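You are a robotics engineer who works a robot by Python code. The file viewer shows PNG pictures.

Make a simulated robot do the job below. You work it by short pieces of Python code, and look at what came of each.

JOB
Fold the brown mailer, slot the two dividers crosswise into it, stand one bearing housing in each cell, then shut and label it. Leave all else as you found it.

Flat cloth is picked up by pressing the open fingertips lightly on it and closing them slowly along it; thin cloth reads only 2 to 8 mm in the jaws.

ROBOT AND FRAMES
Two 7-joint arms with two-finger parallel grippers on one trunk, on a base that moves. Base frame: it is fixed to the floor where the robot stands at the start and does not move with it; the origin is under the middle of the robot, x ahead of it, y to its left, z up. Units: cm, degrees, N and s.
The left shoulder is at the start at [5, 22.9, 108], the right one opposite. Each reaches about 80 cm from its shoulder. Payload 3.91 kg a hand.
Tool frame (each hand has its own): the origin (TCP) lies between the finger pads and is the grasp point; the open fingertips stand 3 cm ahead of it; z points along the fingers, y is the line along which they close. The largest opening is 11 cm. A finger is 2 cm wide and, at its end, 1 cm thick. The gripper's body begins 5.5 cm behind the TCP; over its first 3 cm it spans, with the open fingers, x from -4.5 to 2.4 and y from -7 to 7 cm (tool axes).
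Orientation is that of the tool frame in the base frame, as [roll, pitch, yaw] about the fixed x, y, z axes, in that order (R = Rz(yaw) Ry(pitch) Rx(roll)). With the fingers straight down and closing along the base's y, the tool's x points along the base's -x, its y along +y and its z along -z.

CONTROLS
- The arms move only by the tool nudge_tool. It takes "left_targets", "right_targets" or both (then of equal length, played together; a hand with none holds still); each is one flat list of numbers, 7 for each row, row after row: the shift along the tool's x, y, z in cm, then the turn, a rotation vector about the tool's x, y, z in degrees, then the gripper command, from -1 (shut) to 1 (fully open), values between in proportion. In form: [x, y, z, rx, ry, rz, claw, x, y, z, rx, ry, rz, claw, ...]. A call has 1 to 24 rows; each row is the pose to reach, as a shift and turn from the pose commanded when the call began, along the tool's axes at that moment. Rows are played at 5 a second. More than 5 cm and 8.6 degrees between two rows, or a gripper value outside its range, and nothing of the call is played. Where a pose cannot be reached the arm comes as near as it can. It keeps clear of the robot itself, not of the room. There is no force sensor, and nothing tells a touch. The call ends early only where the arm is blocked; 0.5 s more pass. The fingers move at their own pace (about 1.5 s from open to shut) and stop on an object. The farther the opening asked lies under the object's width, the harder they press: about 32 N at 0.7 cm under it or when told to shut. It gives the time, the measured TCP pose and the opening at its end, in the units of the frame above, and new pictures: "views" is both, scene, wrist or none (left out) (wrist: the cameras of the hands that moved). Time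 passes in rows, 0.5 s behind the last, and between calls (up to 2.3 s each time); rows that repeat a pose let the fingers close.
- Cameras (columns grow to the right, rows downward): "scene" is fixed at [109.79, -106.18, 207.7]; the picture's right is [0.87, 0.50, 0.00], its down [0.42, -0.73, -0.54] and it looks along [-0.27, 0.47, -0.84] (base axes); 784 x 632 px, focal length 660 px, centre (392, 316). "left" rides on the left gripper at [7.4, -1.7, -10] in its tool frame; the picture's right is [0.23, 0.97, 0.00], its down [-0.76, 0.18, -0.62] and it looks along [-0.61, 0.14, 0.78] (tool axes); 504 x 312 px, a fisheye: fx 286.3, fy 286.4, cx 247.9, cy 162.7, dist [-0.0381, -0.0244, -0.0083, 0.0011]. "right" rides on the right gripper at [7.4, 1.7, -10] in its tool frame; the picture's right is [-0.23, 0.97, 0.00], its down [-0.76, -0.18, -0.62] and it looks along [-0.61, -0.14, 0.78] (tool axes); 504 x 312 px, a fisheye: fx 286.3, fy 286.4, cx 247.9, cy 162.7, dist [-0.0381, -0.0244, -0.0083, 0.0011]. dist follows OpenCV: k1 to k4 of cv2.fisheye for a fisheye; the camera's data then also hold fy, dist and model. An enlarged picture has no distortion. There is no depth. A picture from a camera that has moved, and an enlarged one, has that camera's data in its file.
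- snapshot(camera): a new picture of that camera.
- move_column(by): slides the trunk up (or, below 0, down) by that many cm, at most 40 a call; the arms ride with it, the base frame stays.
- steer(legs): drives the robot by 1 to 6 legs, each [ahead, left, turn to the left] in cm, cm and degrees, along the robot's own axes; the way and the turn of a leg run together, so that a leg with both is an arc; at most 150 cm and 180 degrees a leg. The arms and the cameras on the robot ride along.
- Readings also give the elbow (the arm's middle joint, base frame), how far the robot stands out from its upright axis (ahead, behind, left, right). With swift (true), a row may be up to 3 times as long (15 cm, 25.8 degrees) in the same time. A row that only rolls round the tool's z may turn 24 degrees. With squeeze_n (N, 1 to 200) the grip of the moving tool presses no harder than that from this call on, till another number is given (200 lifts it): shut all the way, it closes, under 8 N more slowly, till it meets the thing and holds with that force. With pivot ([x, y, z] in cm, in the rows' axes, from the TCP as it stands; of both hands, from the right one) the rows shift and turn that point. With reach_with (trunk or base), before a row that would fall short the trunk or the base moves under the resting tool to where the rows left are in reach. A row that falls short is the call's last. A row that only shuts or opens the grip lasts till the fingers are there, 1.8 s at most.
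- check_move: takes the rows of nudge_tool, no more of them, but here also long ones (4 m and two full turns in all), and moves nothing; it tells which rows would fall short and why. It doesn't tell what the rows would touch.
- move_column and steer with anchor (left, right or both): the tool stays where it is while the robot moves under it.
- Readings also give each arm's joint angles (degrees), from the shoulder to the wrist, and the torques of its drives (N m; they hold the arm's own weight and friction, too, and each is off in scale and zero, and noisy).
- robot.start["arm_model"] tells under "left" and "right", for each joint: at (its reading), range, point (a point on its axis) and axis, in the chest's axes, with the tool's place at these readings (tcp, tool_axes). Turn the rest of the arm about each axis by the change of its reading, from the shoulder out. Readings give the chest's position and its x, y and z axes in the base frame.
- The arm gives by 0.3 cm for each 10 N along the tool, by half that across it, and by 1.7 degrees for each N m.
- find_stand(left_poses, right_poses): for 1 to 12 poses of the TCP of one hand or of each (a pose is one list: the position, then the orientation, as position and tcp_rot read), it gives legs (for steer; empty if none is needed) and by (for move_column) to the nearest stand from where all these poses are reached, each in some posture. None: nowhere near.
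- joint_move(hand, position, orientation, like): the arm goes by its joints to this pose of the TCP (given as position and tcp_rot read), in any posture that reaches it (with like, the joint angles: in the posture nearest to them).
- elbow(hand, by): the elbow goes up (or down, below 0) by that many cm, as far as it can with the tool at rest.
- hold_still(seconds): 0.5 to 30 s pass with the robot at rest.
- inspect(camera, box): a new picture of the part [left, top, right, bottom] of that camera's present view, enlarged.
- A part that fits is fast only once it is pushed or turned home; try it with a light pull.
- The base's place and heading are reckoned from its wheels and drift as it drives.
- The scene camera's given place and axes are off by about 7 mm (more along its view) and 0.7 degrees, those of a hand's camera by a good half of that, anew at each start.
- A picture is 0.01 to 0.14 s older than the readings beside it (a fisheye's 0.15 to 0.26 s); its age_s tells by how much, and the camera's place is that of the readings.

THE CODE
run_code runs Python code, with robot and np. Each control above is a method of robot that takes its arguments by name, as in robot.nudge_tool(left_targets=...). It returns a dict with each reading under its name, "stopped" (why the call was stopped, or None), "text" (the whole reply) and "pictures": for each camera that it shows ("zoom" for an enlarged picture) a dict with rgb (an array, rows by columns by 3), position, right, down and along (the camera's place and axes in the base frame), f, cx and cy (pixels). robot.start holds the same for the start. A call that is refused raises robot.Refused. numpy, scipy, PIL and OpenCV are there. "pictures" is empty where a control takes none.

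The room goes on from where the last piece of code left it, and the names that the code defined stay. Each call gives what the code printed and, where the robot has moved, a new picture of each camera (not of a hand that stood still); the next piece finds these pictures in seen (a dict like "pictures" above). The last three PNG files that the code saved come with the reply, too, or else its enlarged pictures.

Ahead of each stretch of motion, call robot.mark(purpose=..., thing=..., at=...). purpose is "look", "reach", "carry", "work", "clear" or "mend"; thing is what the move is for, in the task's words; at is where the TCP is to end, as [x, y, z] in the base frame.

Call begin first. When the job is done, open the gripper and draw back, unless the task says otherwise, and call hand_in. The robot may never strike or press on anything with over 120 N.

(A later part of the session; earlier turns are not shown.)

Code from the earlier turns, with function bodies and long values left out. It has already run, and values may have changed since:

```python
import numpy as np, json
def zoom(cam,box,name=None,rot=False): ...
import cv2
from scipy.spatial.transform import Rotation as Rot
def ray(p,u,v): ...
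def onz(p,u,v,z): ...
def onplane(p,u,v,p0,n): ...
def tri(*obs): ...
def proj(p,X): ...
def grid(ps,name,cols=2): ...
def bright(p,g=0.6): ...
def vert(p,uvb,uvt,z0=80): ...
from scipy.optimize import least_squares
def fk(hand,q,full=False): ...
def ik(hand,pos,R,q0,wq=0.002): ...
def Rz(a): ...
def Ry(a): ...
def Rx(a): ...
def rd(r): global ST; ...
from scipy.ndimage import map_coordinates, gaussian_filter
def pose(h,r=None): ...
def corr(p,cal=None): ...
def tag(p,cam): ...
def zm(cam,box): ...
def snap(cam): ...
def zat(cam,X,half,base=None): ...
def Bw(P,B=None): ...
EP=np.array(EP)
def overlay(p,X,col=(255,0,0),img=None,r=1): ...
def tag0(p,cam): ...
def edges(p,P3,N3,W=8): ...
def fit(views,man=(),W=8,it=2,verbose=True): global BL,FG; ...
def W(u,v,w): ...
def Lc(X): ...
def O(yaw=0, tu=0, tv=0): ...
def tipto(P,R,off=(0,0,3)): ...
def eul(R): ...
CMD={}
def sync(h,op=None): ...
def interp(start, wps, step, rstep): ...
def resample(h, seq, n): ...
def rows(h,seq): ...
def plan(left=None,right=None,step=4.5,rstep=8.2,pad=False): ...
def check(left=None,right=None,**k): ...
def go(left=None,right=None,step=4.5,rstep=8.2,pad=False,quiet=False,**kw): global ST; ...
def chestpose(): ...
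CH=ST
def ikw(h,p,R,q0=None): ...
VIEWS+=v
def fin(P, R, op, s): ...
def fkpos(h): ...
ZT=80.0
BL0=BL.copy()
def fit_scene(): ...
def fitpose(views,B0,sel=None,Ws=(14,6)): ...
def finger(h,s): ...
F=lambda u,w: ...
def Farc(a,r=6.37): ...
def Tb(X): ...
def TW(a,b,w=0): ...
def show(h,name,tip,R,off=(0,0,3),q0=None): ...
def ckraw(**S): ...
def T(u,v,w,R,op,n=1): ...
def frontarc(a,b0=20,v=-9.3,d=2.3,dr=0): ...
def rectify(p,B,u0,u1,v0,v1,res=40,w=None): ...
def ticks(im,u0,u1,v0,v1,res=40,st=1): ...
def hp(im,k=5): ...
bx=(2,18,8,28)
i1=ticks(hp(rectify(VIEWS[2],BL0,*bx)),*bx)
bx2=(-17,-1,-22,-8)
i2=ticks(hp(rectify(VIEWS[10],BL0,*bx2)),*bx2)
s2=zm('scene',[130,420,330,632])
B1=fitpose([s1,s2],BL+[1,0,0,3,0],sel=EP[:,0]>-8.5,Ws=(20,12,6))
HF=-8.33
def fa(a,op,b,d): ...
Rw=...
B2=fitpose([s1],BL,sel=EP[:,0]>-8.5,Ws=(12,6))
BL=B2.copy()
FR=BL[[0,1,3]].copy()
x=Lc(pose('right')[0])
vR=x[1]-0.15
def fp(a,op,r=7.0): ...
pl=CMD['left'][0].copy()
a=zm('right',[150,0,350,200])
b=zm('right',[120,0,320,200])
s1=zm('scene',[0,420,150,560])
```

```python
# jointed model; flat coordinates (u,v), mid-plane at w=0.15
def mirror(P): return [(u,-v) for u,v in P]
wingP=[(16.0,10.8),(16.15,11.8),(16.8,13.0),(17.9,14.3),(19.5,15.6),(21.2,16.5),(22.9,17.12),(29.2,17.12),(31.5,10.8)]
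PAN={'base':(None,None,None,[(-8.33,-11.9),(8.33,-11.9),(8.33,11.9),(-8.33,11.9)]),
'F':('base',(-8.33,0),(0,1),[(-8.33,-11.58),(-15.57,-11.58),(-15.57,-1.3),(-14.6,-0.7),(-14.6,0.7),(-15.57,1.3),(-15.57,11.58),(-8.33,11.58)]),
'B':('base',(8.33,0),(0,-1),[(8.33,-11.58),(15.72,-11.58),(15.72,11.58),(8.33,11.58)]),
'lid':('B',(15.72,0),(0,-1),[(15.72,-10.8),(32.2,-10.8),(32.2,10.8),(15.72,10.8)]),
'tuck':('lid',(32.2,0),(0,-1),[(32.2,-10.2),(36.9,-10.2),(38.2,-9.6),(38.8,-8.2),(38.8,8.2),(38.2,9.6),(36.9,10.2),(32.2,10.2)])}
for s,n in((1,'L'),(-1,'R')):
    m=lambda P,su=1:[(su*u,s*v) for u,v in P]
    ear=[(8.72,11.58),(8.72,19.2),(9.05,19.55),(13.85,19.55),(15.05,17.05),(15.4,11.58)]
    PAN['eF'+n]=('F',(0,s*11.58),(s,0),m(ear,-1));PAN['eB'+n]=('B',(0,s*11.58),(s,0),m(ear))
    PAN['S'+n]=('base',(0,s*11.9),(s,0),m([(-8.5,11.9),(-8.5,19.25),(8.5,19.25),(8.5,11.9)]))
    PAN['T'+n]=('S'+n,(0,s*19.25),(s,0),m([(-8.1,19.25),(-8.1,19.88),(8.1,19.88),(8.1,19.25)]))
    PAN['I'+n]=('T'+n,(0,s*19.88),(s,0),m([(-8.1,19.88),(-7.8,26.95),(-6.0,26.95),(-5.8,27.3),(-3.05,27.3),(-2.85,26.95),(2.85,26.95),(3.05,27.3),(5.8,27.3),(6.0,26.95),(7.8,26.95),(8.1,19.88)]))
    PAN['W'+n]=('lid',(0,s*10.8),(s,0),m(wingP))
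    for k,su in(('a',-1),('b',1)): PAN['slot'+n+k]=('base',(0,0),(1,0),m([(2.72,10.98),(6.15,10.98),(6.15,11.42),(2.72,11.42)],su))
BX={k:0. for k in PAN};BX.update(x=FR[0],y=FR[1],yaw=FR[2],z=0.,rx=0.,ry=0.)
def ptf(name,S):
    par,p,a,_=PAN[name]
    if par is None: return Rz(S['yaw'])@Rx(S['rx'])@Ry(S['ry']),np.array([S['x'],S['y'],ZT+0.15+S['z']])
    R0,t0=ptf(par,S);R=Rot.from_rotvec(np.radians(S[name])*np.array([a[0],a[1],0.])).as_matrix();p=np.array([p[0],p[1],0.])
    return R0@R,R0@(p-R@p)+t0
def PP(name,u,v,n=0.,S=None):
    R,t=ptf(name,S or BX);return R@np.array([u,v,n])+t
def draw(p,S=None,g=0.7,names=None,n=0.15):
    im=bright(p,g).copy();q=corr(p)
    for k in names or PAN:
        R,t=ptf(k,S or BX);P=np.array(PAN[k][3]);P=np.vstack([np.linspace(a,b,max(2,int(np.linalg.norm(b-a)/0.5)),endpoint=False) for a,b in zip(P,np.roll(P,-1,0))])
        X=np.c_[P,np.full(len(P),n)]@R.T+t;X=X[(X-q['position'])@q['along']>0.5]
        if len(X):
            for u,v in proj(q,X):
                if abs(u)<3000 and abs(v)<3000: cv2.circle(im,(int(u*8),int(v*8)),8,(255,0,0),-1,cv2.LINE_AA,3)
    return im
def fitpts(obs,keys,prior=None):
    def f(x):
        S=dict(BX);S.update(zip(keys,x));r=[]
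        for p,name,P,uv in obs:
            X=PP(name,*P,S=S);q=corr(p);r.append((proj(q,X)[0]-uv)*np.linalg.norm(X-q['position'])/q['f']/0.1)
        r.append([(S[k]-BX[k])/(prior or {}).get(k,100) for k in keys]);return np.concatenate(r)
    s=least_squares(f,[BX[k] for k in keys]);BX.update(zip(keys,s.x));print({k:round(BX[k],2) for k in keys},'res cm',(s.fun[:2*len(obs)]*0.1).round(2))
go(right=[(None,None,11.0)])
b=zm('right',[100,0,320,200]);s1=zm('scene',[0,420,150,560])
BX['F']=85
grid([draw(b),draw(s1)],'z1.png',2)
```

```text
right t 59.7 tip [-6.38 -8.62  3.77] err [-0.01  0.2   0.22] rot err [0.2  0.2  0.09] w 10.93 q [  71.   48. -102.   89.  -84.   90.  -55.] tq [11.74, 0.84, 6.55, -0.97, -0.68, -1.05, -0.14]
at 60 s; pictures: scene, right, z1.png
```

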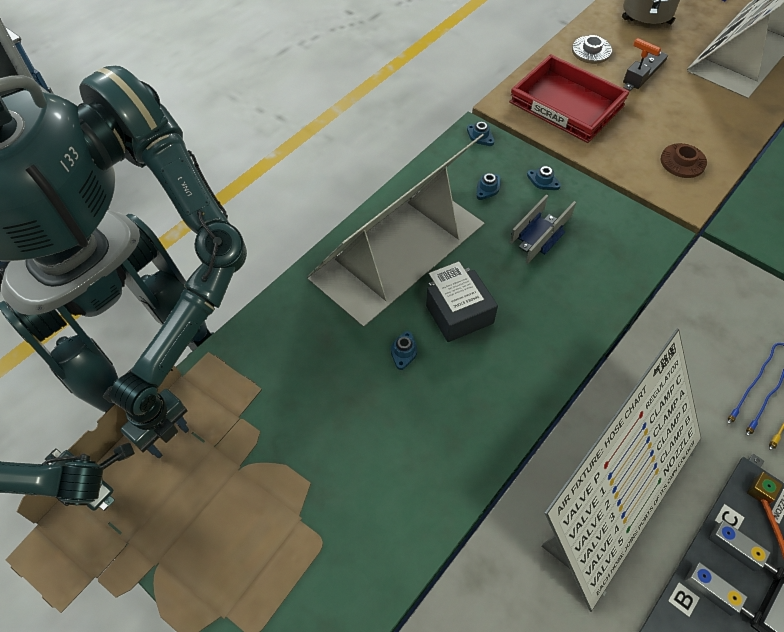

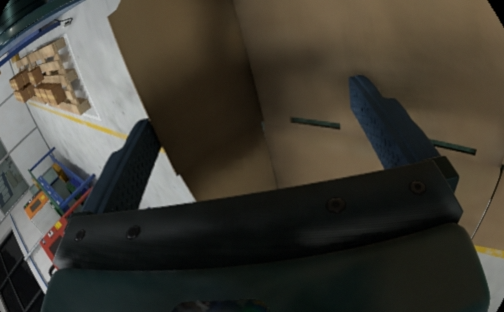

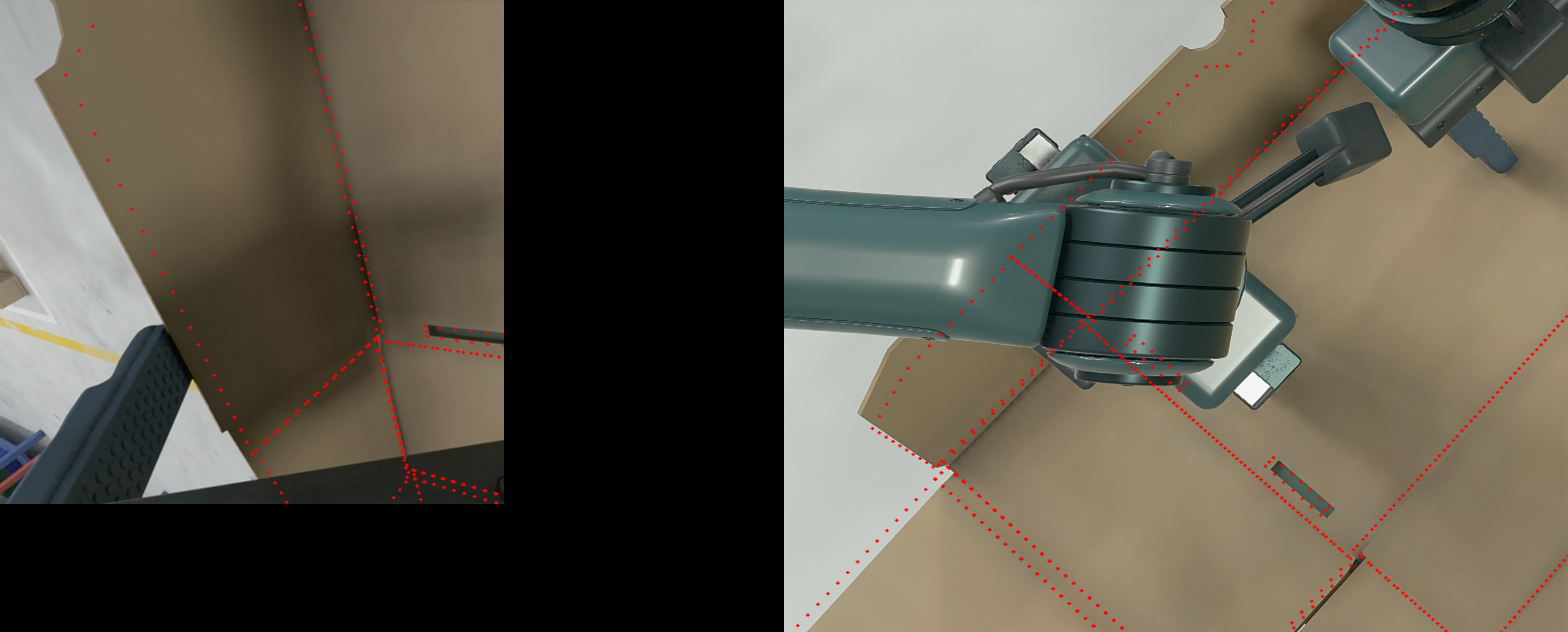

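```python
robot.mark(purpose='work',thing='let the front wall spring back',at=list(W(-9.5,-8.8,7.5)))
def FO(u,w,b,op=11,v=-8.9,n=1): R=O(-90,b,0);return (fin(W(u,v,w),R,op,-1),R,op,n)
go(right=[FO(-11.8,6.0,-15),FO(-14.3,3.2,12)],squeeze_n=200)
b=zm('right',[100,0,320,200]);s1=zm('scene',[0,420,150,560])
BX['F']=60
grid([draw(b),draw(s1)],'z1.png',2)
```

```text
right t 61.5 tip [-8.77 -8.81  4.3 ] err [ 0.14  0.09 -0.05] rot err [-0.1  -0.2   0.09] w 11.02 q [  65.   75. -103.  131. -134.   61.  -27.] tq [6.42, 3.2, 5.29, 1.93, -0.06, -0.26, -0.12]
at 62 s; pictures: scene, right, z1.png
```

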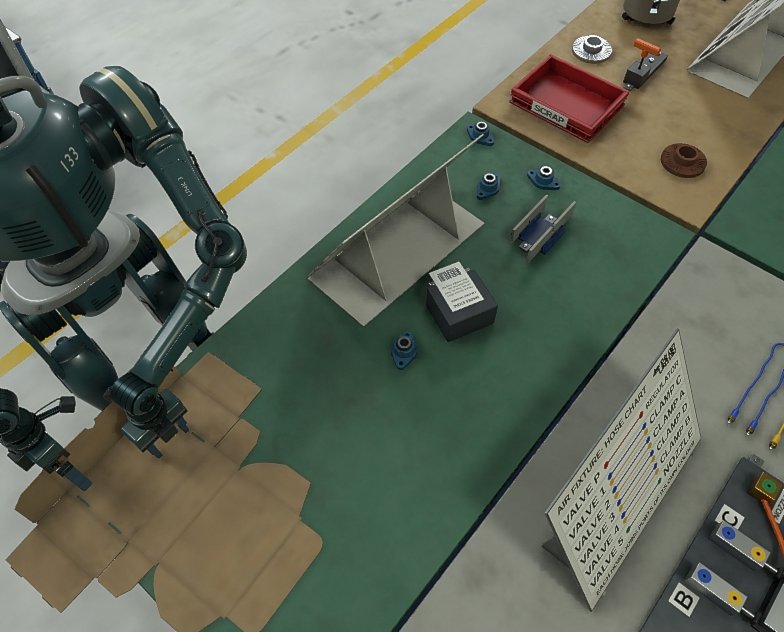

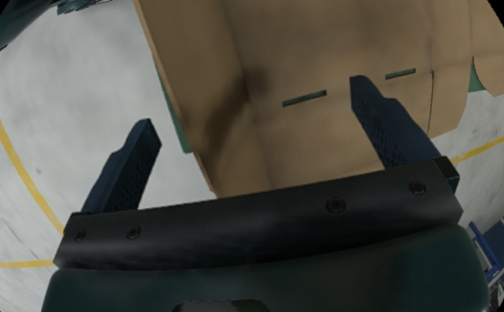

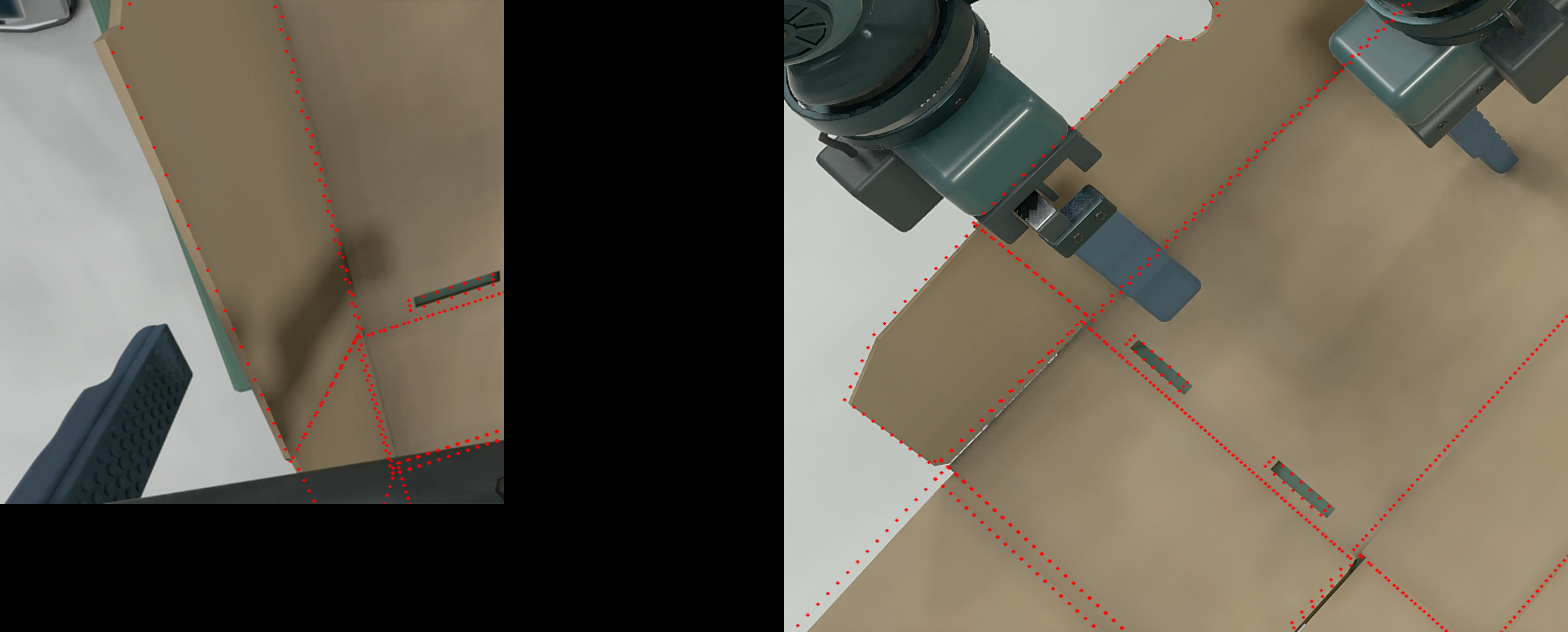

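```python
BX['F']=61
def fc(a,b=12,op=11,v=-8.9,r=5.8):
    R=O(-90,b,0);t=np.radians(a)
    C=W(HF-r*np.cos(t)-0.75*np.sin(t),v,0.15+r*np.sin(t)-0.75*np.cos(t))
    return (tipto(C,R,(0,-op/2-0.5,2.5)),R,op)
wp=[FO(-12.3,4.7,12),FO(-10.6,5.3,12)]+[fc(a) for a in(90,102,114,126,138,150,160)]
robot.mark(purpose='work',thing='crease the front wall',at=list(wp[-1][0]))
ckraw(right=[w[:3] for w in wp])
go(right=wp)
a=zm('right',[60,0,320,200])
robot.mark(purpose='clear',thing='front wall',at=list(W(-7,-9,12)))
go(right=[fc(a) for a in(140,120,100)]+[FO(-11.5,6.2,12),FO(-12.3,8.0,8,op=9)])
b=zm('right',[100,0,320,200]);s1=zm('scene',[0,400,200,600])
BX['F']=85
grid([bright(a),draw(b),draw(s1)],'z1.png',2)
```

```text
every row is in reach
right t 63.8 tip [ 2.58 -8.69  4.21] err [-0.13  0.2   0.64] rot err [-0.01  2.4   0.49] w 11.02 q [  71.   59.  -99.  108. -116.   63.  -40.] tq [8.23, -0.35, 5.93, -2.26, -1.97, -2.43, 0.09]
right t 65.6 tip [-7.35 -8.64  8.4 ] err [ 0.5   0.26 -0.23] rot err [-0.1   0.1   0.09] w 8.99 q [  70.   74.  -98.  131. -120.   69.  -33.] tq [7.5, 2.16, 5.91, 1.22, -0.01, -0.22, -0.14]
at 66 s; pictures: scene, right, z1.png
```

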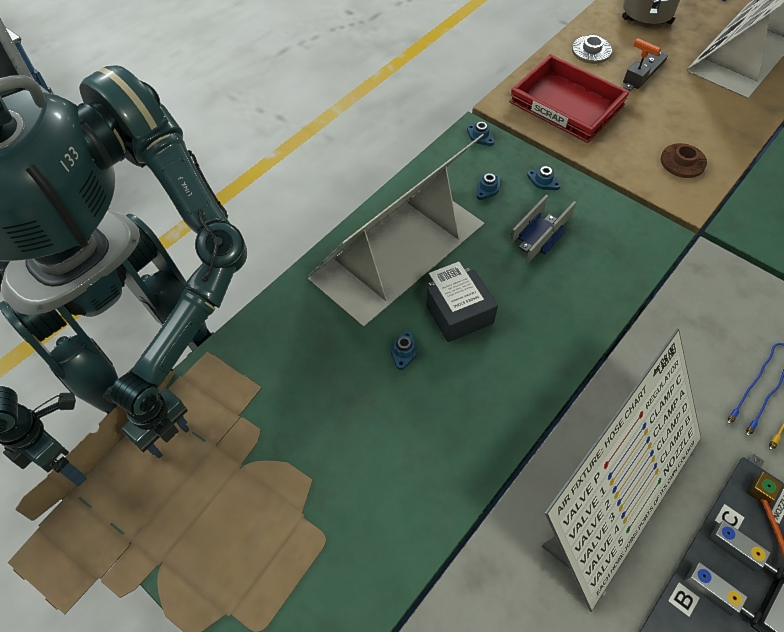

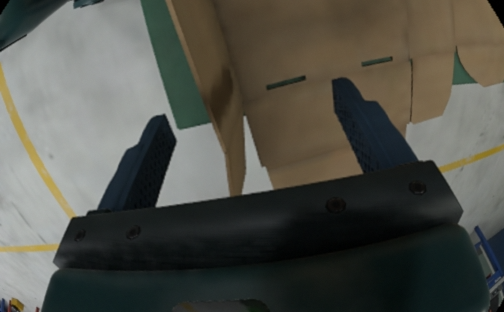

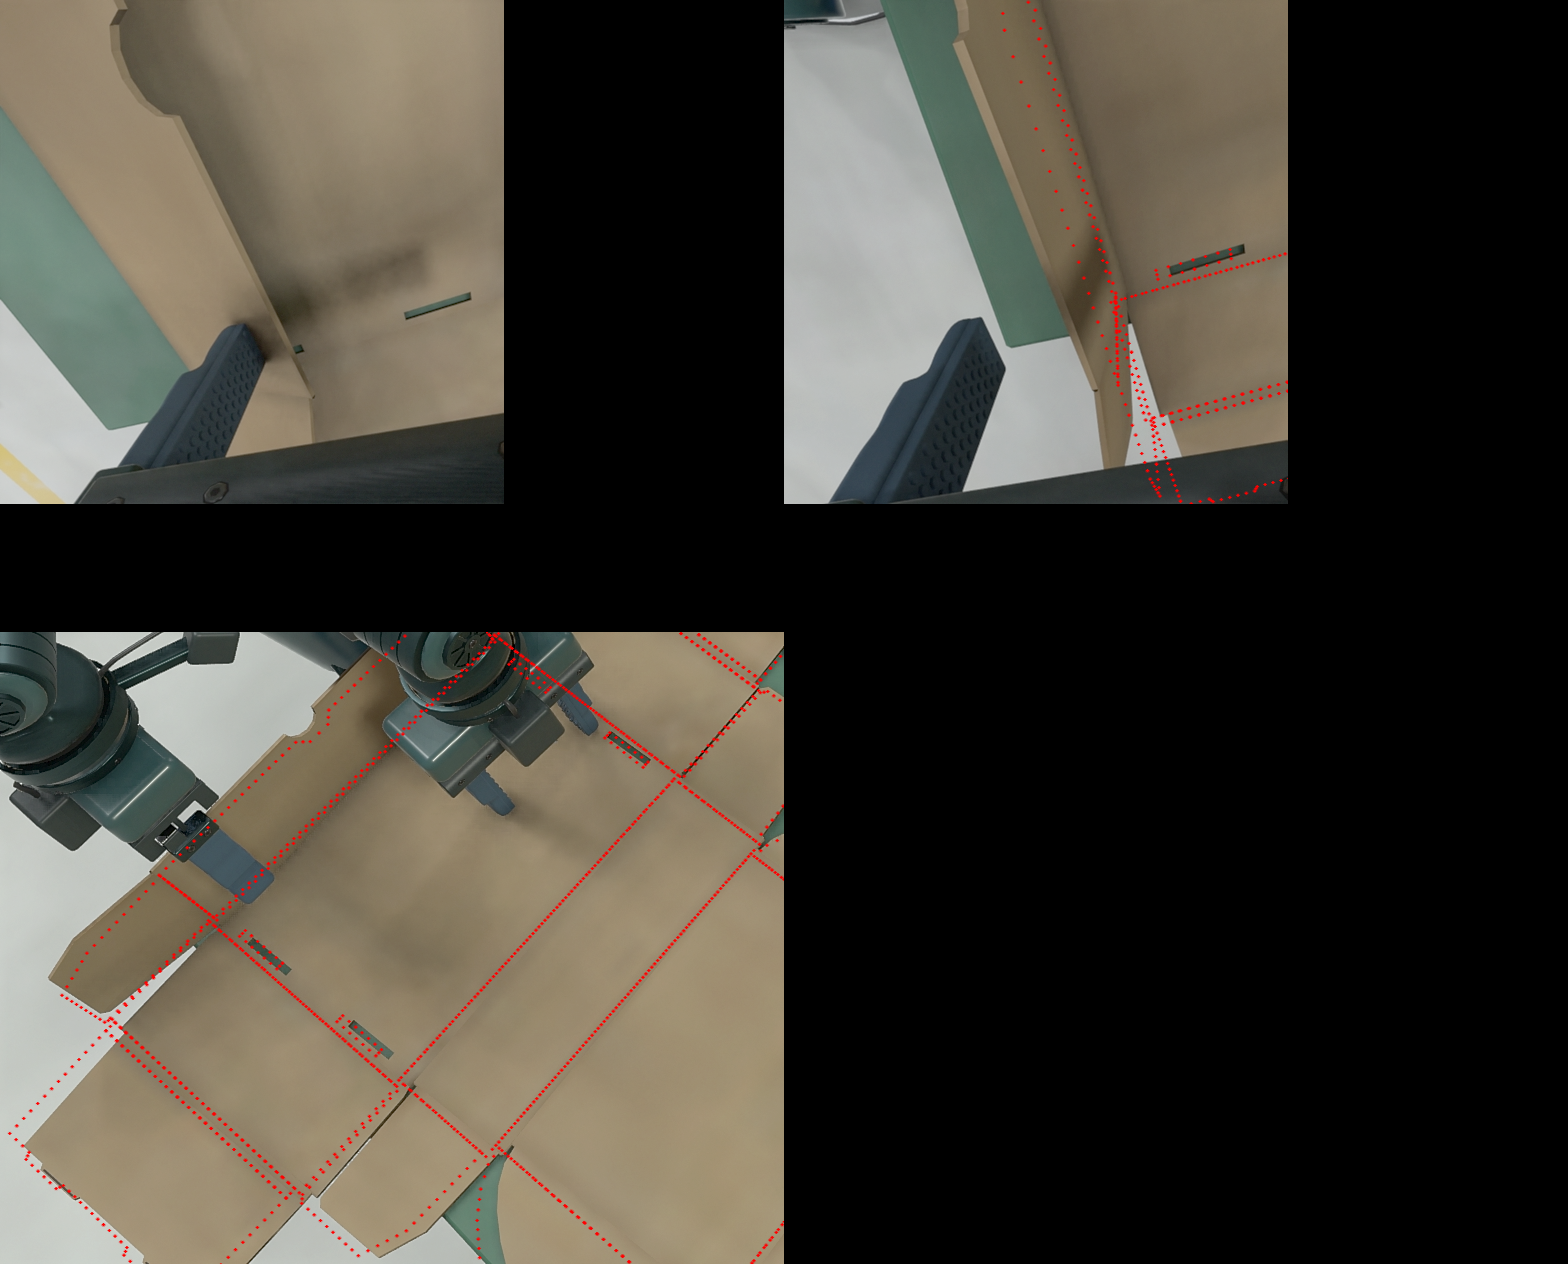

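```python
s0=zm('scene',[0,340,330,632]);s2=zm('scene',[130,420,330,632])
BL=fitpose([s0,s2],BL+[0.3,0,0,1.2,0],sel=(EP[:,0]>-8.5)&~((EP[:,1]<-12)&(EP[:,0]<9)),Ws=(12,6));FR=BL[[0,1,3]].copy();BX.update(x=FR[0],y=FR[1],yaw=FR[2])
fitpts([(s1,'F',(-15.57,-1.3,.15),(288,736-632)),(s1,'F',(-15.57,-11.58,.15),(151,873-632)),(s1,'eFR',(-13.85,-19.55,.15),(50,979-632)),(s1,'eFR',(-9.05,-19.55,.15),(102,1013-632)),(b,'F',(-15.57,-1.3,.15),(961-784,43)),(b,'F',(-15.57,-11.58,.15),(1097-784,389))],['F','eFR'])
l1=zm('left',[330,0,504,200]);s3=zm('scene',[110,330,230,440])
grid([draw(s1),draw(s3),draw(l1),draw(a,dict(BX,F=140))],'z1.png',2)
```

```text
pose [ 43.53 -93.68  80.3   -4.39   0.99] n 292 med 0.32
{'F': np.float64(74.5), 'eFR': np.float64(-12.08)} res cm [-0.3   0.06 -0.06 -0.07 -0.25  0.14 -0.32  0.18  0.22  0.25  0.11  0.05]
at 66 s; pictures: z1.png
```

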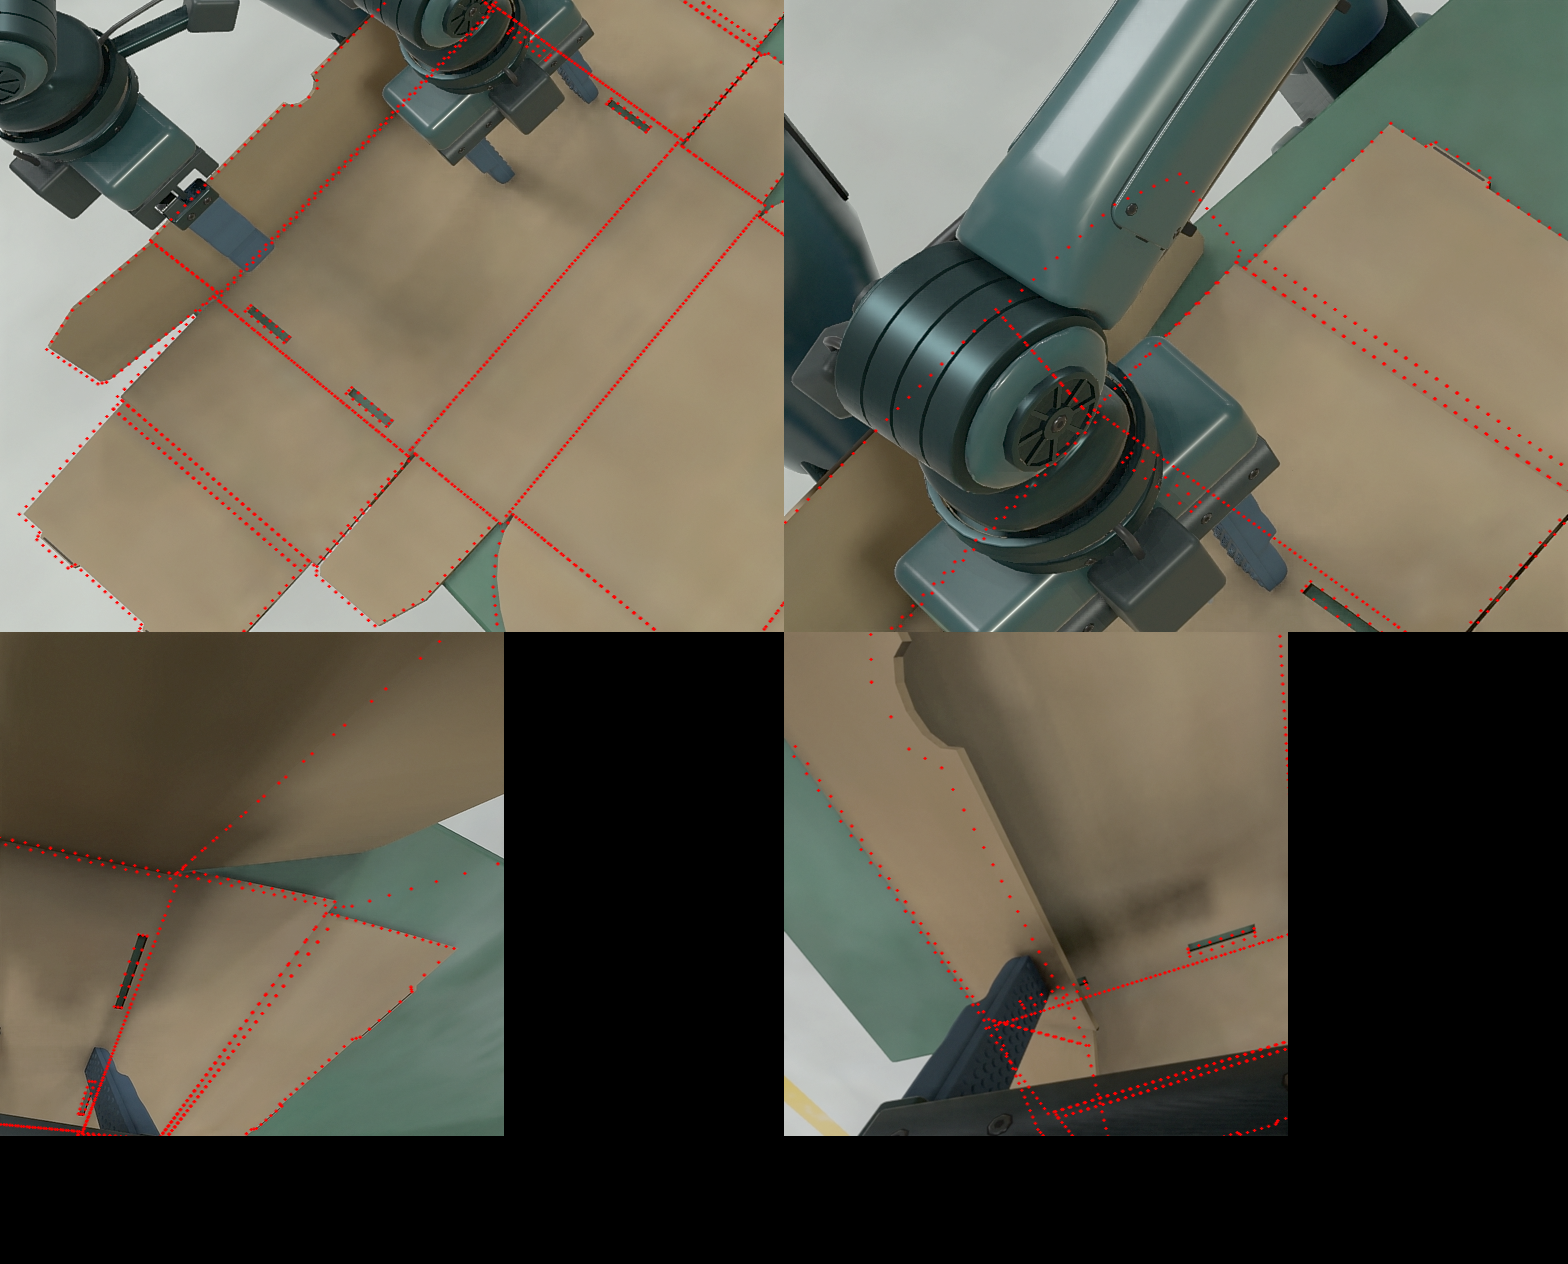

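```python
from matplotlib.path import Path as MPath
```

```text
Traceback (most recent call last):
  File "code43", line 2, in <module>
    from matplotlib.path import Path as MPath
ModuleNotFoundError: No module named 'matplotlib'
at 66 s; pictures: none, as the robot has not moved
```

```python
BX['eFL']=-25
def boxpts(x0,x1,y0,y1,z0,z1,d=0.25):
    g=[np.linspace(a,b,max(2,int(round((b-a)/d))+1)) for a,b in((x0,x1),(y0,y1),(z0,z1))];X=np.stack(np.meshgrid(*g,indexing='ij'),-1).reshape(-1,3)
    return X[((X==[x0,y0,z0])|(X==[x1,y1,z1])).any(1)]
def fingerpts(op,s):
    P=np.vstack([boxpts(-1,1,0,1,0.5,3),boxpts(-1,1,0,1.45,-5.5,0.5,0.33)]);P[:,1]=s*(P[:,1]+op/2);return P
def bodypts(h,op):
    c=1.7 if h=='right' else -1.7
    return np.vstack([boxpts(-2.4,2.4,-5.5,5.5,-10.5,-5.5,0.6),boxpts(-1.2,1.2,-op/2-1.5,op/2+1.5,-7.5,-4.5,0.6),boxpts(-4.5,-2.4,-1.8,1.8,-11,-6,0.6),boxpts(6.5,10.5,c-1.8,c+1.8,-13,-9,0.6),boxpts(-3.6,3.6,-3.6,3.6,-23,-10.5,1.0)])
def inpoly(P,poly):
    poly=np.array(poly);x,y=P[:,0],P[:,1];c=np.zeros(len(P),bool)
    for (a,b),(e,f_) in zip(poly,np.roll(poly,-1,0)):
        c^=((b>y)!=(f_>y))&(x<(e-a)*(y-b)/((f_-b) or 1e-9)+a)
    return c
def ncoord(name,S,X):
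    R,t=ptf(name,S);Q=(X-t)@R;return Q[inpoly(Q[:,:2],PAN[name][3])]
def touch(name,S,R,pts,P0,side=-1,dirn=None):
    # shift the TCP from P0 along the panel normal (or dirn) so that pts just touch the panel from `side`
    Rp,t=ptf(name,S);n=Rp[:,2];d=n if dirn is None else np.array(dirn);P=np.array(P0,float)
    for _ in range(6):
        Q=ncoord(name,S,pts@R.T+P)
        if not len(Q): return None
        e=(-0.15-Q[:,2].max()) if side<0 else (0.15-Q[:,2].min())
        P=P+d*e/(d@n)
    return P
def hits(h,P,R,op,S,skip=()):
    out={}
    for lab,pts in(('f',np.vstack([fingerpts(op,1),fingerpts(op,-1)])),('b',bodypts(h,op))):
        X=pts@R.T+P
        for k in PAN:
            if k.startswith('slot') or k in skip: continue
            Q=ncoord(k,S,X)
            if len(Q) and abs(Q[:,2]).min()<0.35 and Q[:,2].min()<0.1 and Q[:,2].max()>-0.1: out[lab+k]=round(min(-Q[:,2].min(),Q[:,2].max()),1)
    return out
post=np.vstack([fingerpts(0,1),fingerpts(0,-1)])
def earpose(name,e,R,rho=5.6,wt=3.3,S=None,gap=0.):
    S=dict(S or BX);S[name]=e;su=-1 if name[1]=='F' else 1;sv=1 if name[2]=='L' else -1
    Rp,t=ptf(name,S);n=Rp[:,2].copy();n[2]=0;n/=np.linalg.norm(n)
    C=PP(name,su*(8.33+wt+0.5),sv*(11.58+rho),-1.5,S)
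    return touch(name,S,R,post,tipto(C,R,(0,0,2.5)),-1,n)-gap*n
es=[-12,5,25,45,65,85,105,122,140];ys=np.linspace(-92,-150,len(es))
wp=[(earpose('eFR',e,O(y)),O(y),0) for e,y in zip(es,ys)]
for w,e in zip(wp,es): print(e,Lc(w[0]+3*w[1][:,2]),hits('right',w[0],w[1],0,dict(BX,eFR=e)))
ckraw(right=wp)
```

```text
-12 [-12.79 -16.55   2.61] {}
5 [-11.39 -17.39   3.04] {}
25 [ -9.29 -17.73   3.58] {}
45 [ -6.91 -16.97   4.09] {}
65 [ -5.11 -15.41   4.5 ] {}
85 [ -4.13 -13.91   4.77] {}
105 [ -3.69 -11.83   4.86] {}
122 [-4.06 -9.8   4.79] {}
140 [-4.77 -8.25  4.58] {}
every row is in reach
at 66 s; pictures: scene
```

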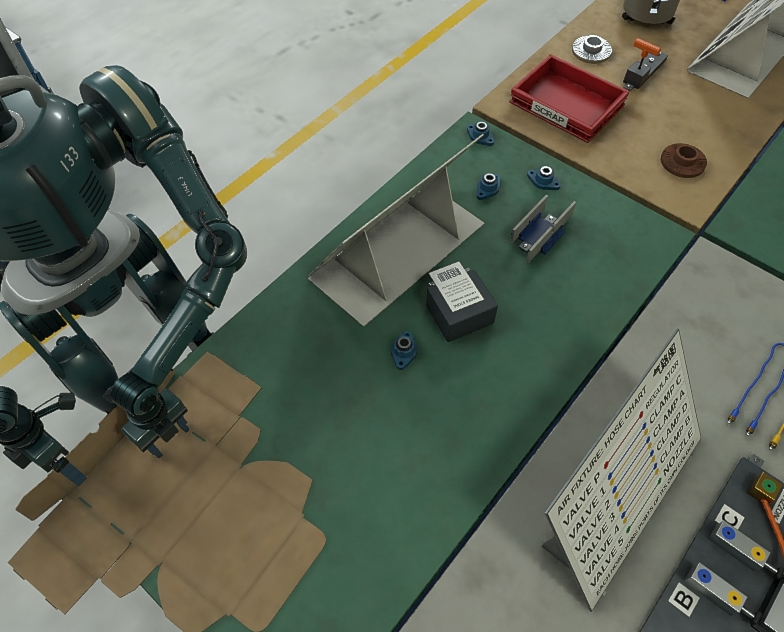

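```python
es=[-12,5,25,45,65,85,105,122,137,150];ys=np.linspace(-92,-150,len(es))
wp=[(earpose('eFR',e,O(y),wt=2.2),O(y),0) for e,y in zip(es,ys)]
p0=earpose('eFR',-12,O(-92),wt=2.2,gap=1.2)
robot.mark(purpose='reach',thing='front right ear of the mailer',at=list(p0))
go(right=[T(-10,-11,9.0,O(-90,4),4,2),(p0+[0,0,6.5],O(-92),0,3),(p0,O(-92),0,2)])
robot.mark(purpose='work',thing='fold in the front right ear',at=list(wp[-1][0]))
go(right=wp)
a=zm('right',[130,20,350,200])
robot.mark(purpose='reach',thing='right side flap of the mailer',at=list(W(9.8,-22.5,2)))
go(right=[(wp[-2][0]+[0,0,1.5],O(-150),0),(wp[-4][0]+[0,0,5.5],O(-150),0),T(3,-17,8,O(-150),0),T(9.9,-22.8,3,O(-150),0,2)])
s1=zm('scene',[0,400,200,600]);l1=zm('left',[0,0,200,200])
BX['eFR']=70
grid([bright(a),draw(l1),draw(s1)],'z1.png',2)
```

```text
right t 67.5 tip [-13.79 -16.13   1.31] err [ 0.18  0.09 -0.24] rot err [ 0.1  -0.    0.09] w 0.01 q [  61.   82. -102.  121. -117.   58.  -49.] tq [5.28, 4.42, 5.38, 1.76, -0.05, -0.23, -0.07]
right t 69.9 tip [-4.72 -7.36  3.25] err [ 0.31  0.16 -0.1 ] rot err [ 0.04  0.14 -0.11] w 0.01 q [  68.   61. -100.  115. -112.   69.   21.] tq [9.52, 1.75, 6.61, 1.43, 0.28, -0.2, -0.13]
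right t 71.9 tip [  9.94 -22.71   3.14] err [0.05 0.08 0.14] rot err [ 0.17  0.1  -0.01] w 0.01 q [ 71.  49. -93.  64. -93.  69. -22.] tq [13.9, 3.24, 6.02, -0.05, -0.04, -0.24, -0.08]
at 72 s; pictures: scene, right, z1.png
```

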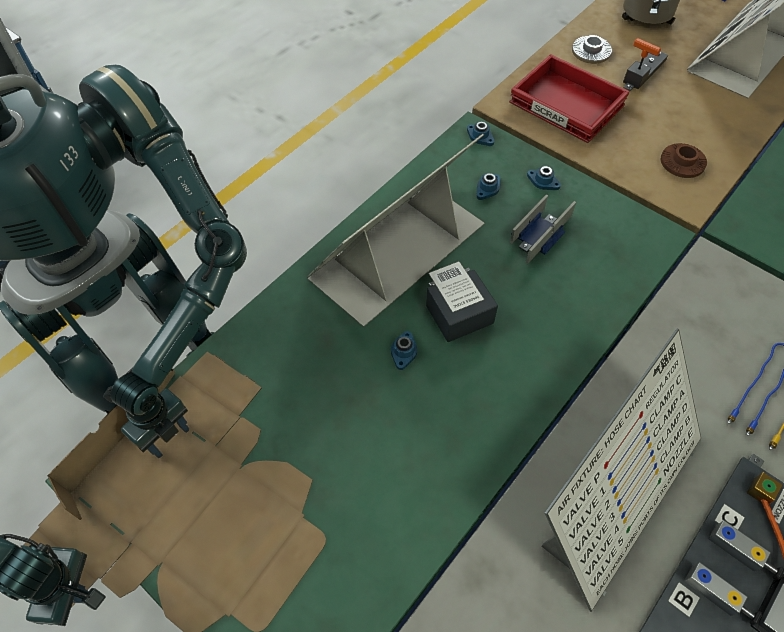

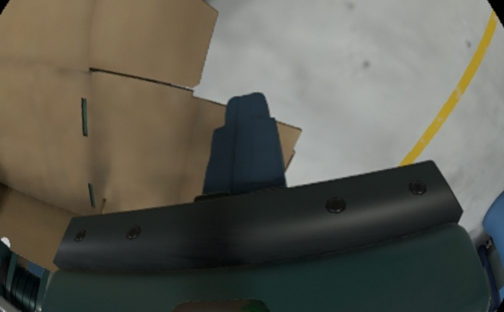

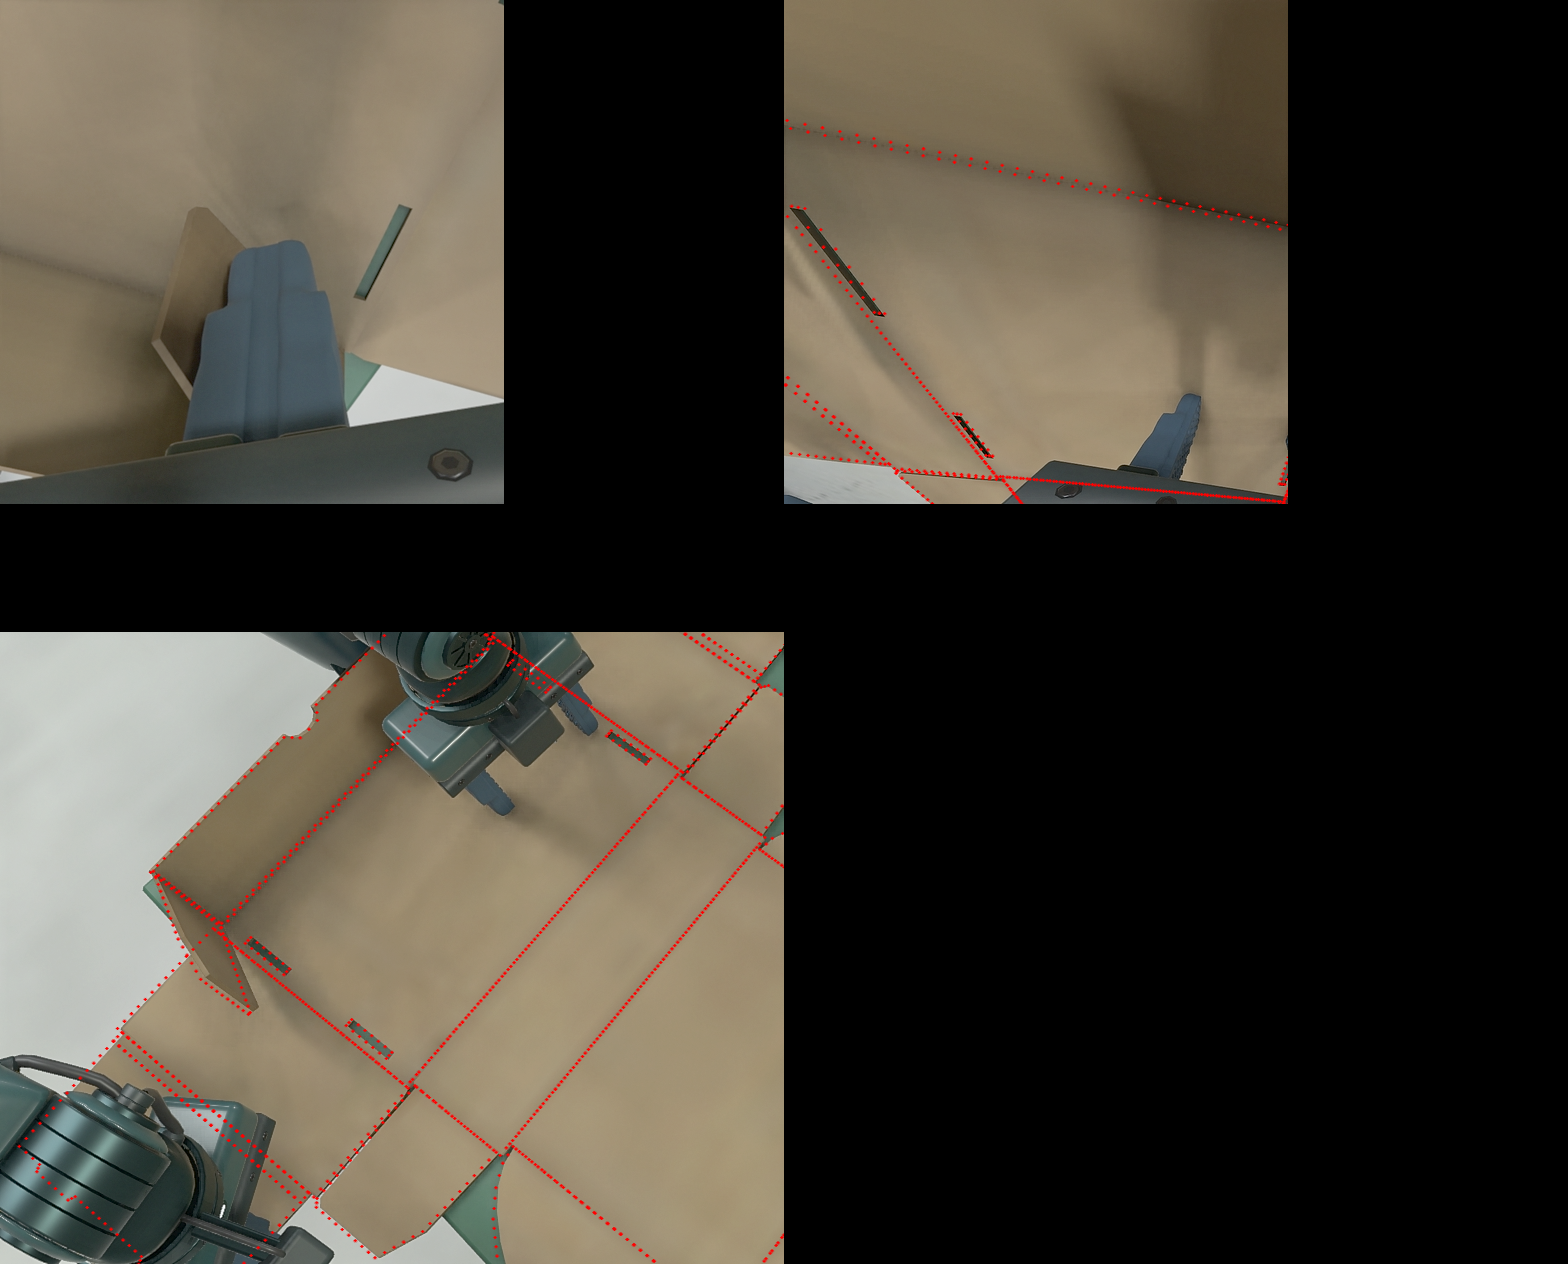

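```python
BX['eFR']=73
Rl=O(-2,24,0)
def pinL(u,v,press,R=Rl,op=6):
    pts=np.vstack([fingerpts(op,1),fingerpts(op,-1)])@R.T
    p=tipto(W(u,v,0),R);p[2]=ZT+0.3-pts[:,2].min()-press
    return (p,R,op)
s=pinL(-4.2,7.0,0.3);print(Lc(s[0]),hits('left',s[0],s[1],6,BX),ikw('left',s[0],s[1]))
ckraw(left=[pinL(-4.2,7,-1),s])
# hook under the wing, in the frame expected after the pull
FRs=FR.copy();c=W(-3.5,14,0)[:2];FR=np.r_[c+Rz(-6.5)[:2,:2]@(FR[:2]-c),FR[2]-6.5]
print('after pull',Tb(W(0,0,0)),Tb(W(22.9,-17.1,0)),Tb(W(-8.33,-11.9,0)))
for yaw in(-150,-180):
  for tu,tv in((0,40),(15,38),(25,35)):
    print(tu,tv,end=' ');show('right','wing',(23.5,-15,-2.0),O(yaw,tu,tv),q0=[50,40,-60,45,-70,55,-20])
FR=FRs
```

```text
[-5.42  7.    3.2 ] {'fbase': np.float64(0.2)} (array([  65.61,  -12.13, -111.93,   85.37, -135.61,   83.51,  -64.32]), np.float64(0.0009483812897975152), array([-3.66, 33.91, 30.05]))
every row is in reach
after pull [11.43 13.6   0.2 ] [34.07 -3.85  0.2 ] [2.92 1.82 0.2 ]
0 40 right wing [ 62.  24. -63.   8. -71.  73. -60.] 5.49 elbow [ -8. -15.  30.]
15 38 right wing [ 59.  25. -58.   8. -68.  66. -64.] 1.86 elbow [ -8. -15.  29.]
25 35 right wing [ 51.  33. -55.  26. -68.  55. -58.] 0.0 elbow [-12. -19.  27.]
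0 40 right wing [ 62.  24. -70.   8. -64.  73. -30.] 5.49 elbow [ -8. -15.  30.]
15 38 right wing [ 59.  25. -60.   8. -66.  66. -34.] 1.86 elbow [ -8. -15.  29.]
25 35 right wing [ 51.  33. -56.  26. -67.  55. -28.] 0.0 elbow [-12. -19.  27.]
at 72 s; pictures: scene
```

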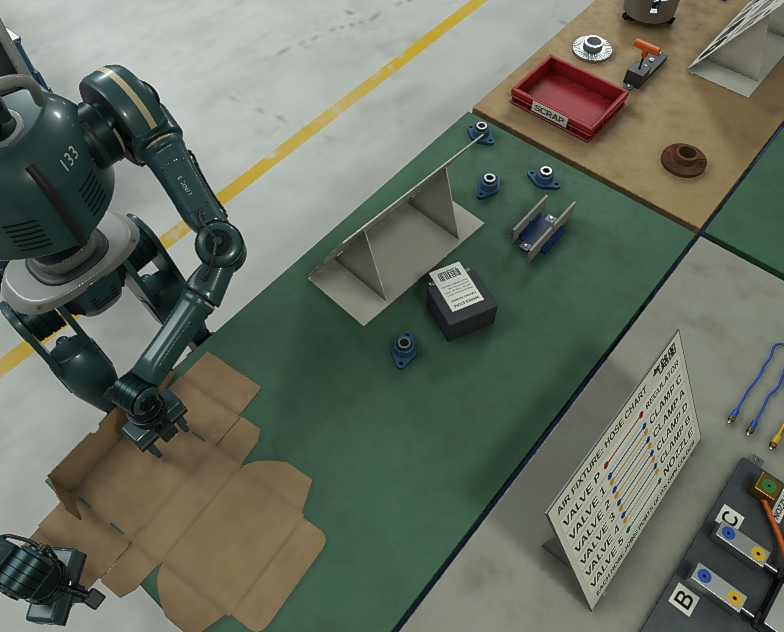

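```python
from scipy.optimize import minimize
FRs=FR.copy();c=W(-3.5,14,0)[:2];FRp=np.r_[c+Rz(-7)[:2,:2]@(FR[:2]-c),FR[2]-7];FR=FRp
SP=dict(BX,x=FR[0],y=FR[1],yaw=FR[2])
CHs=CH
def withtrunk(dz):
    global CH
    CH=dict(CHs);CH['chest position']=list(np.array(CHs['chest position'])+[0,0,dz])
BW=[((20.6,-15.6,-2.0),(-95,18,50)),((20.6,-15.2,0.6),(-95,18,50)),((19.8,-13.0,2.0),(-95,14,53)),((18.3,-11.2,3.4),(-93,10,56)),((16.6,-10.6,5.2),(-92,6,58)),((14.4,-10.4,6.8),(-90,3,58)),((12.0,-10.2,8.0),(-90,0,58)),((9.3,-10.0,8.5),(-90,0,56)),((6.8,-9.8,8.2),(-90,0,54)),((4.6,-9.6,7.4),(-90,0,52)),((2.9,-9.5,6.5),(-90,0,50))]
for dz in(-10,-14):
    withtrunk(dz);q=[50,40,-60,45,-70,55,-110];print('dz',dz)
    for p,o in BW:
        R=O(*o);q,e,el=ikw('right',tipto(W(*p),R),R,q);print(q.round(0),round(e,2),el.round(0))
    s=pinL(-4.0,7.0,0.3,O(0,24,0));print('L',ikw('left',s[0],s[1]))
CH=CHs
def pen(name,S,X,side=-1,depth=1.3):
    Q=ncoord(name,S,X)
    if not len(Q): return 0.
    n=Q[:,2]*(-side)+0.15;n=n[(n>0)&(n<depth)]
    return float((n**2).max()) if len(n) else 0.
def area_c(name):
    P=np.array(PAN[name][3]);x,y=P.T;cr=x*np.roll(y,-1)-np.roll(x,-1)*y;A=cr.sum()/2
    return abs(A),np.array([((x+np.roll(x,-1))*cr).sum(),((y+np.roll(y,-1))*cr).sum()])/(6*A)
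def qs(S,K,poses,pts,grav,nsub=6):
    keys=list(K);x=np.array([S[k] for k in keys],float);x0=x.copy();out=[]
    for (Pa,Ra),(Pb,Rb) in zip(poses[:-1],poses[1:]):
        for s in np.linspace(0,1,nsub+1)[1:]:
            R=Ra@Rot.from_rotvec(s*Rot.from_matrix(Ra.T@Rb).as_rotvec()).as_matrix();X=pts@R.T+Pa+(Pb-Pa)*s
            def E(x):
                T_=dict(S);T_.update(zip(keys,x))
                return sum(0.5*K[k]*(a-b)**2/57.3 for k,a,b in zip(keys,x,x0))+sum(area_c(g)[0]*5.5e-4*PP(g,*area_c(g)[1],S=T_)[2] for g in grav)+sum(60*pen(k,T_,X) for k in keys)+100*min(x[0],0)**2
            x=minimize(E,x,method='Nelder-Mead',options=dict(xatol=.2,fatol=1e-3,initial_simplex=np.vstack([x,x+2*np.eye(len(x))]))).x
        T_=dict(S);T_.update(zip(keys,x));print(dict(zip(keys,x.round(0))),hits('right',Pb,Rb,0,T_))
qs(SP,{'B':0.2,'lid':0.19,'WR':0.13,'eBR':0.055},[(tipto(W(*p),O(*o)),O(*o)) for p,o in [((19.8,-16.8,-2.2),BW[0][1])]+BW],post[::2],['B','lid','tuck','WR','WL'])
FR=FRs
```

```text
dz -10
[  53.   44.  -54.   38.  -58.   72. -105.] 0.0 [-14. -24.  20.]
[  53.   47.  -54.   45.  -59.   71. -100.] 0.0 [-15. -25.  21.]
[ 54.  47. -54.  47. -57.  75. -97.] 0.0 [-15. -25.  21.]
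[ 54.  47. -54.  50. -56.  78. -97.] 0.0 [-15. -25.  21.]
[ 54.  49. -53.  53. -54.  82. -96.] 0.0 [-15. -26.  21.]
[ 53.  52. -53.  59. -53.  84. -95.] 0.0 [-17. -27.  22.]
[ 52.  56. -53.  65. -52.  85. -92.] 0.0 [-18. -28.  23.]
[ 49.  62. -53.  75. -51.  81. -89.] 0.0 [-21. -30.  24.]
[ 46.  67. -53.  83. -51.  78. -88.] 0.0 [-23. -32.  25.]
[ 44.  71. -53.  89. -51.  74. -88.] 0.0 [-25. -32.  26.]
[ 42.  74. -54.  94. -52.  71. -87.] 0.0 [-26. -33.  26.]
L (array([  76.29,   -9.2 , -103.47,   99.54, -127.53,   90.87,  -66.59]), np.float64(0.0009133424389879076), array([-3.7 , 35.18, 25.46]))
dz -14
[ 54.  49. -54.  47. -58.  72. -98.] 0.0 [-15. -26.  17.]
[ 56.  51. -54.  52. -59.  72. -94.] 0.0 [-16. -27.  18.]
[ 57.  50. -54.  53. -57.  75. -92.] 0.0 [-15. -26.  19.]
[ 57.  51. -54.  55. -55.  79. -92.] 0.0 [-15. -27.  19.]
[ 57.  52. -54.  57. -53.  83. -91.] 0.0 [-16. -27.  19.]
[ 57.  55. -53.  63. -52.  85. -90.] 0.0 [-17. -28.  20.]
[ 56.  58. -53.  68. -51.  87. -88.] 0.0 [-18. -29.  20.]
[ 54.  64. -53.  78. -50.  83. -85.] 0.0 [-21. -31.  21.]
[ 51.  69. -53.  86. -49.  80. -84.] 0.0 [-23. -32.  22.]
[ 49.  73. -54.  92. -50.  76. -83.] 0.0 [-25. -33.  23.]
[ 47.  76. -54.  96. -50.  73. -83.] 0.0 [-26. -33.  24.]
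L (array([  80.6 ,   -9.02,  -99.37,  102.14, -122.83,   93.89,  -66.78]), np.float64(0.000881941617545093), array([-3.17, 35.24, 23.82]))
{'B': np.float64(0.0), 'lid': np.float64(-12.0), 'WR': np.float64(9.0), 'eBR': np.float64(-0.0)} {'fWR': np.float64(-0.0)}
{'B': np.float64(2.0), 'lid': np.float64(-4.0), 'WR': np.float64(24.0), 'eBR': np.float64(-1.0)} {'fWR': np.float64(-0.1)}
{'B': np.float64(15.0), 'lid': np.float64(-5.0), 'WR': np.float64(28.0), 'eBR': np.float64(-1.0)} {'fWR': np.float64(-0.1)}
{'B': np.float64(28.0), 'lid': np.float64(-3.0), 'WR': np.float64(35.0), 'eBR': np.float64(-0.0)} {}
{'B': np.float64(43.0), 'lid': np.float64(6.0), 'WR': np.float64(27.0), 'eBR': np.float64(-1.0)} {}
{'B': np.float64(58.0), 'lid': np.float64(15.0), 'WR': np.float64(16.0), 'eBR': np.float64(0.0)} {'bWR': np.float64(1.1)}
{'B': np.float64(70.0), 'lid': np.float64(23.0), 'WR': np.float64(15.0), 'eBR': np.float64(-1.0)} {'bWR': np.float64(2.5)}
{'B': np.float64(91.0), 'lid': np.float64(8.0), 'WR': np.float64(7.0), 'eBR': np.float64(-0.0)} {'bWR': np.float64(2.5)}
{'B': np.float64(110.0), 'lid': np.float64(15.0), 'WR': np.float64(1.0), 'eBR': np.float64(0.0)} {'bWR': np.float64(0.5)}
{'B': np.float64(125.0), 'lid': np.float64(26.0), 'WR': np.float64(1.0), 'eBR': np.float64(0.0)} {}
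{'B': np.float64(134.0), 'lid': np.float64(41.0), 'WR': np.float64(1.0), 'eBR': np.float64(-1.0)} {}
at 72 s; pictures: none, as the robot has not moved
```

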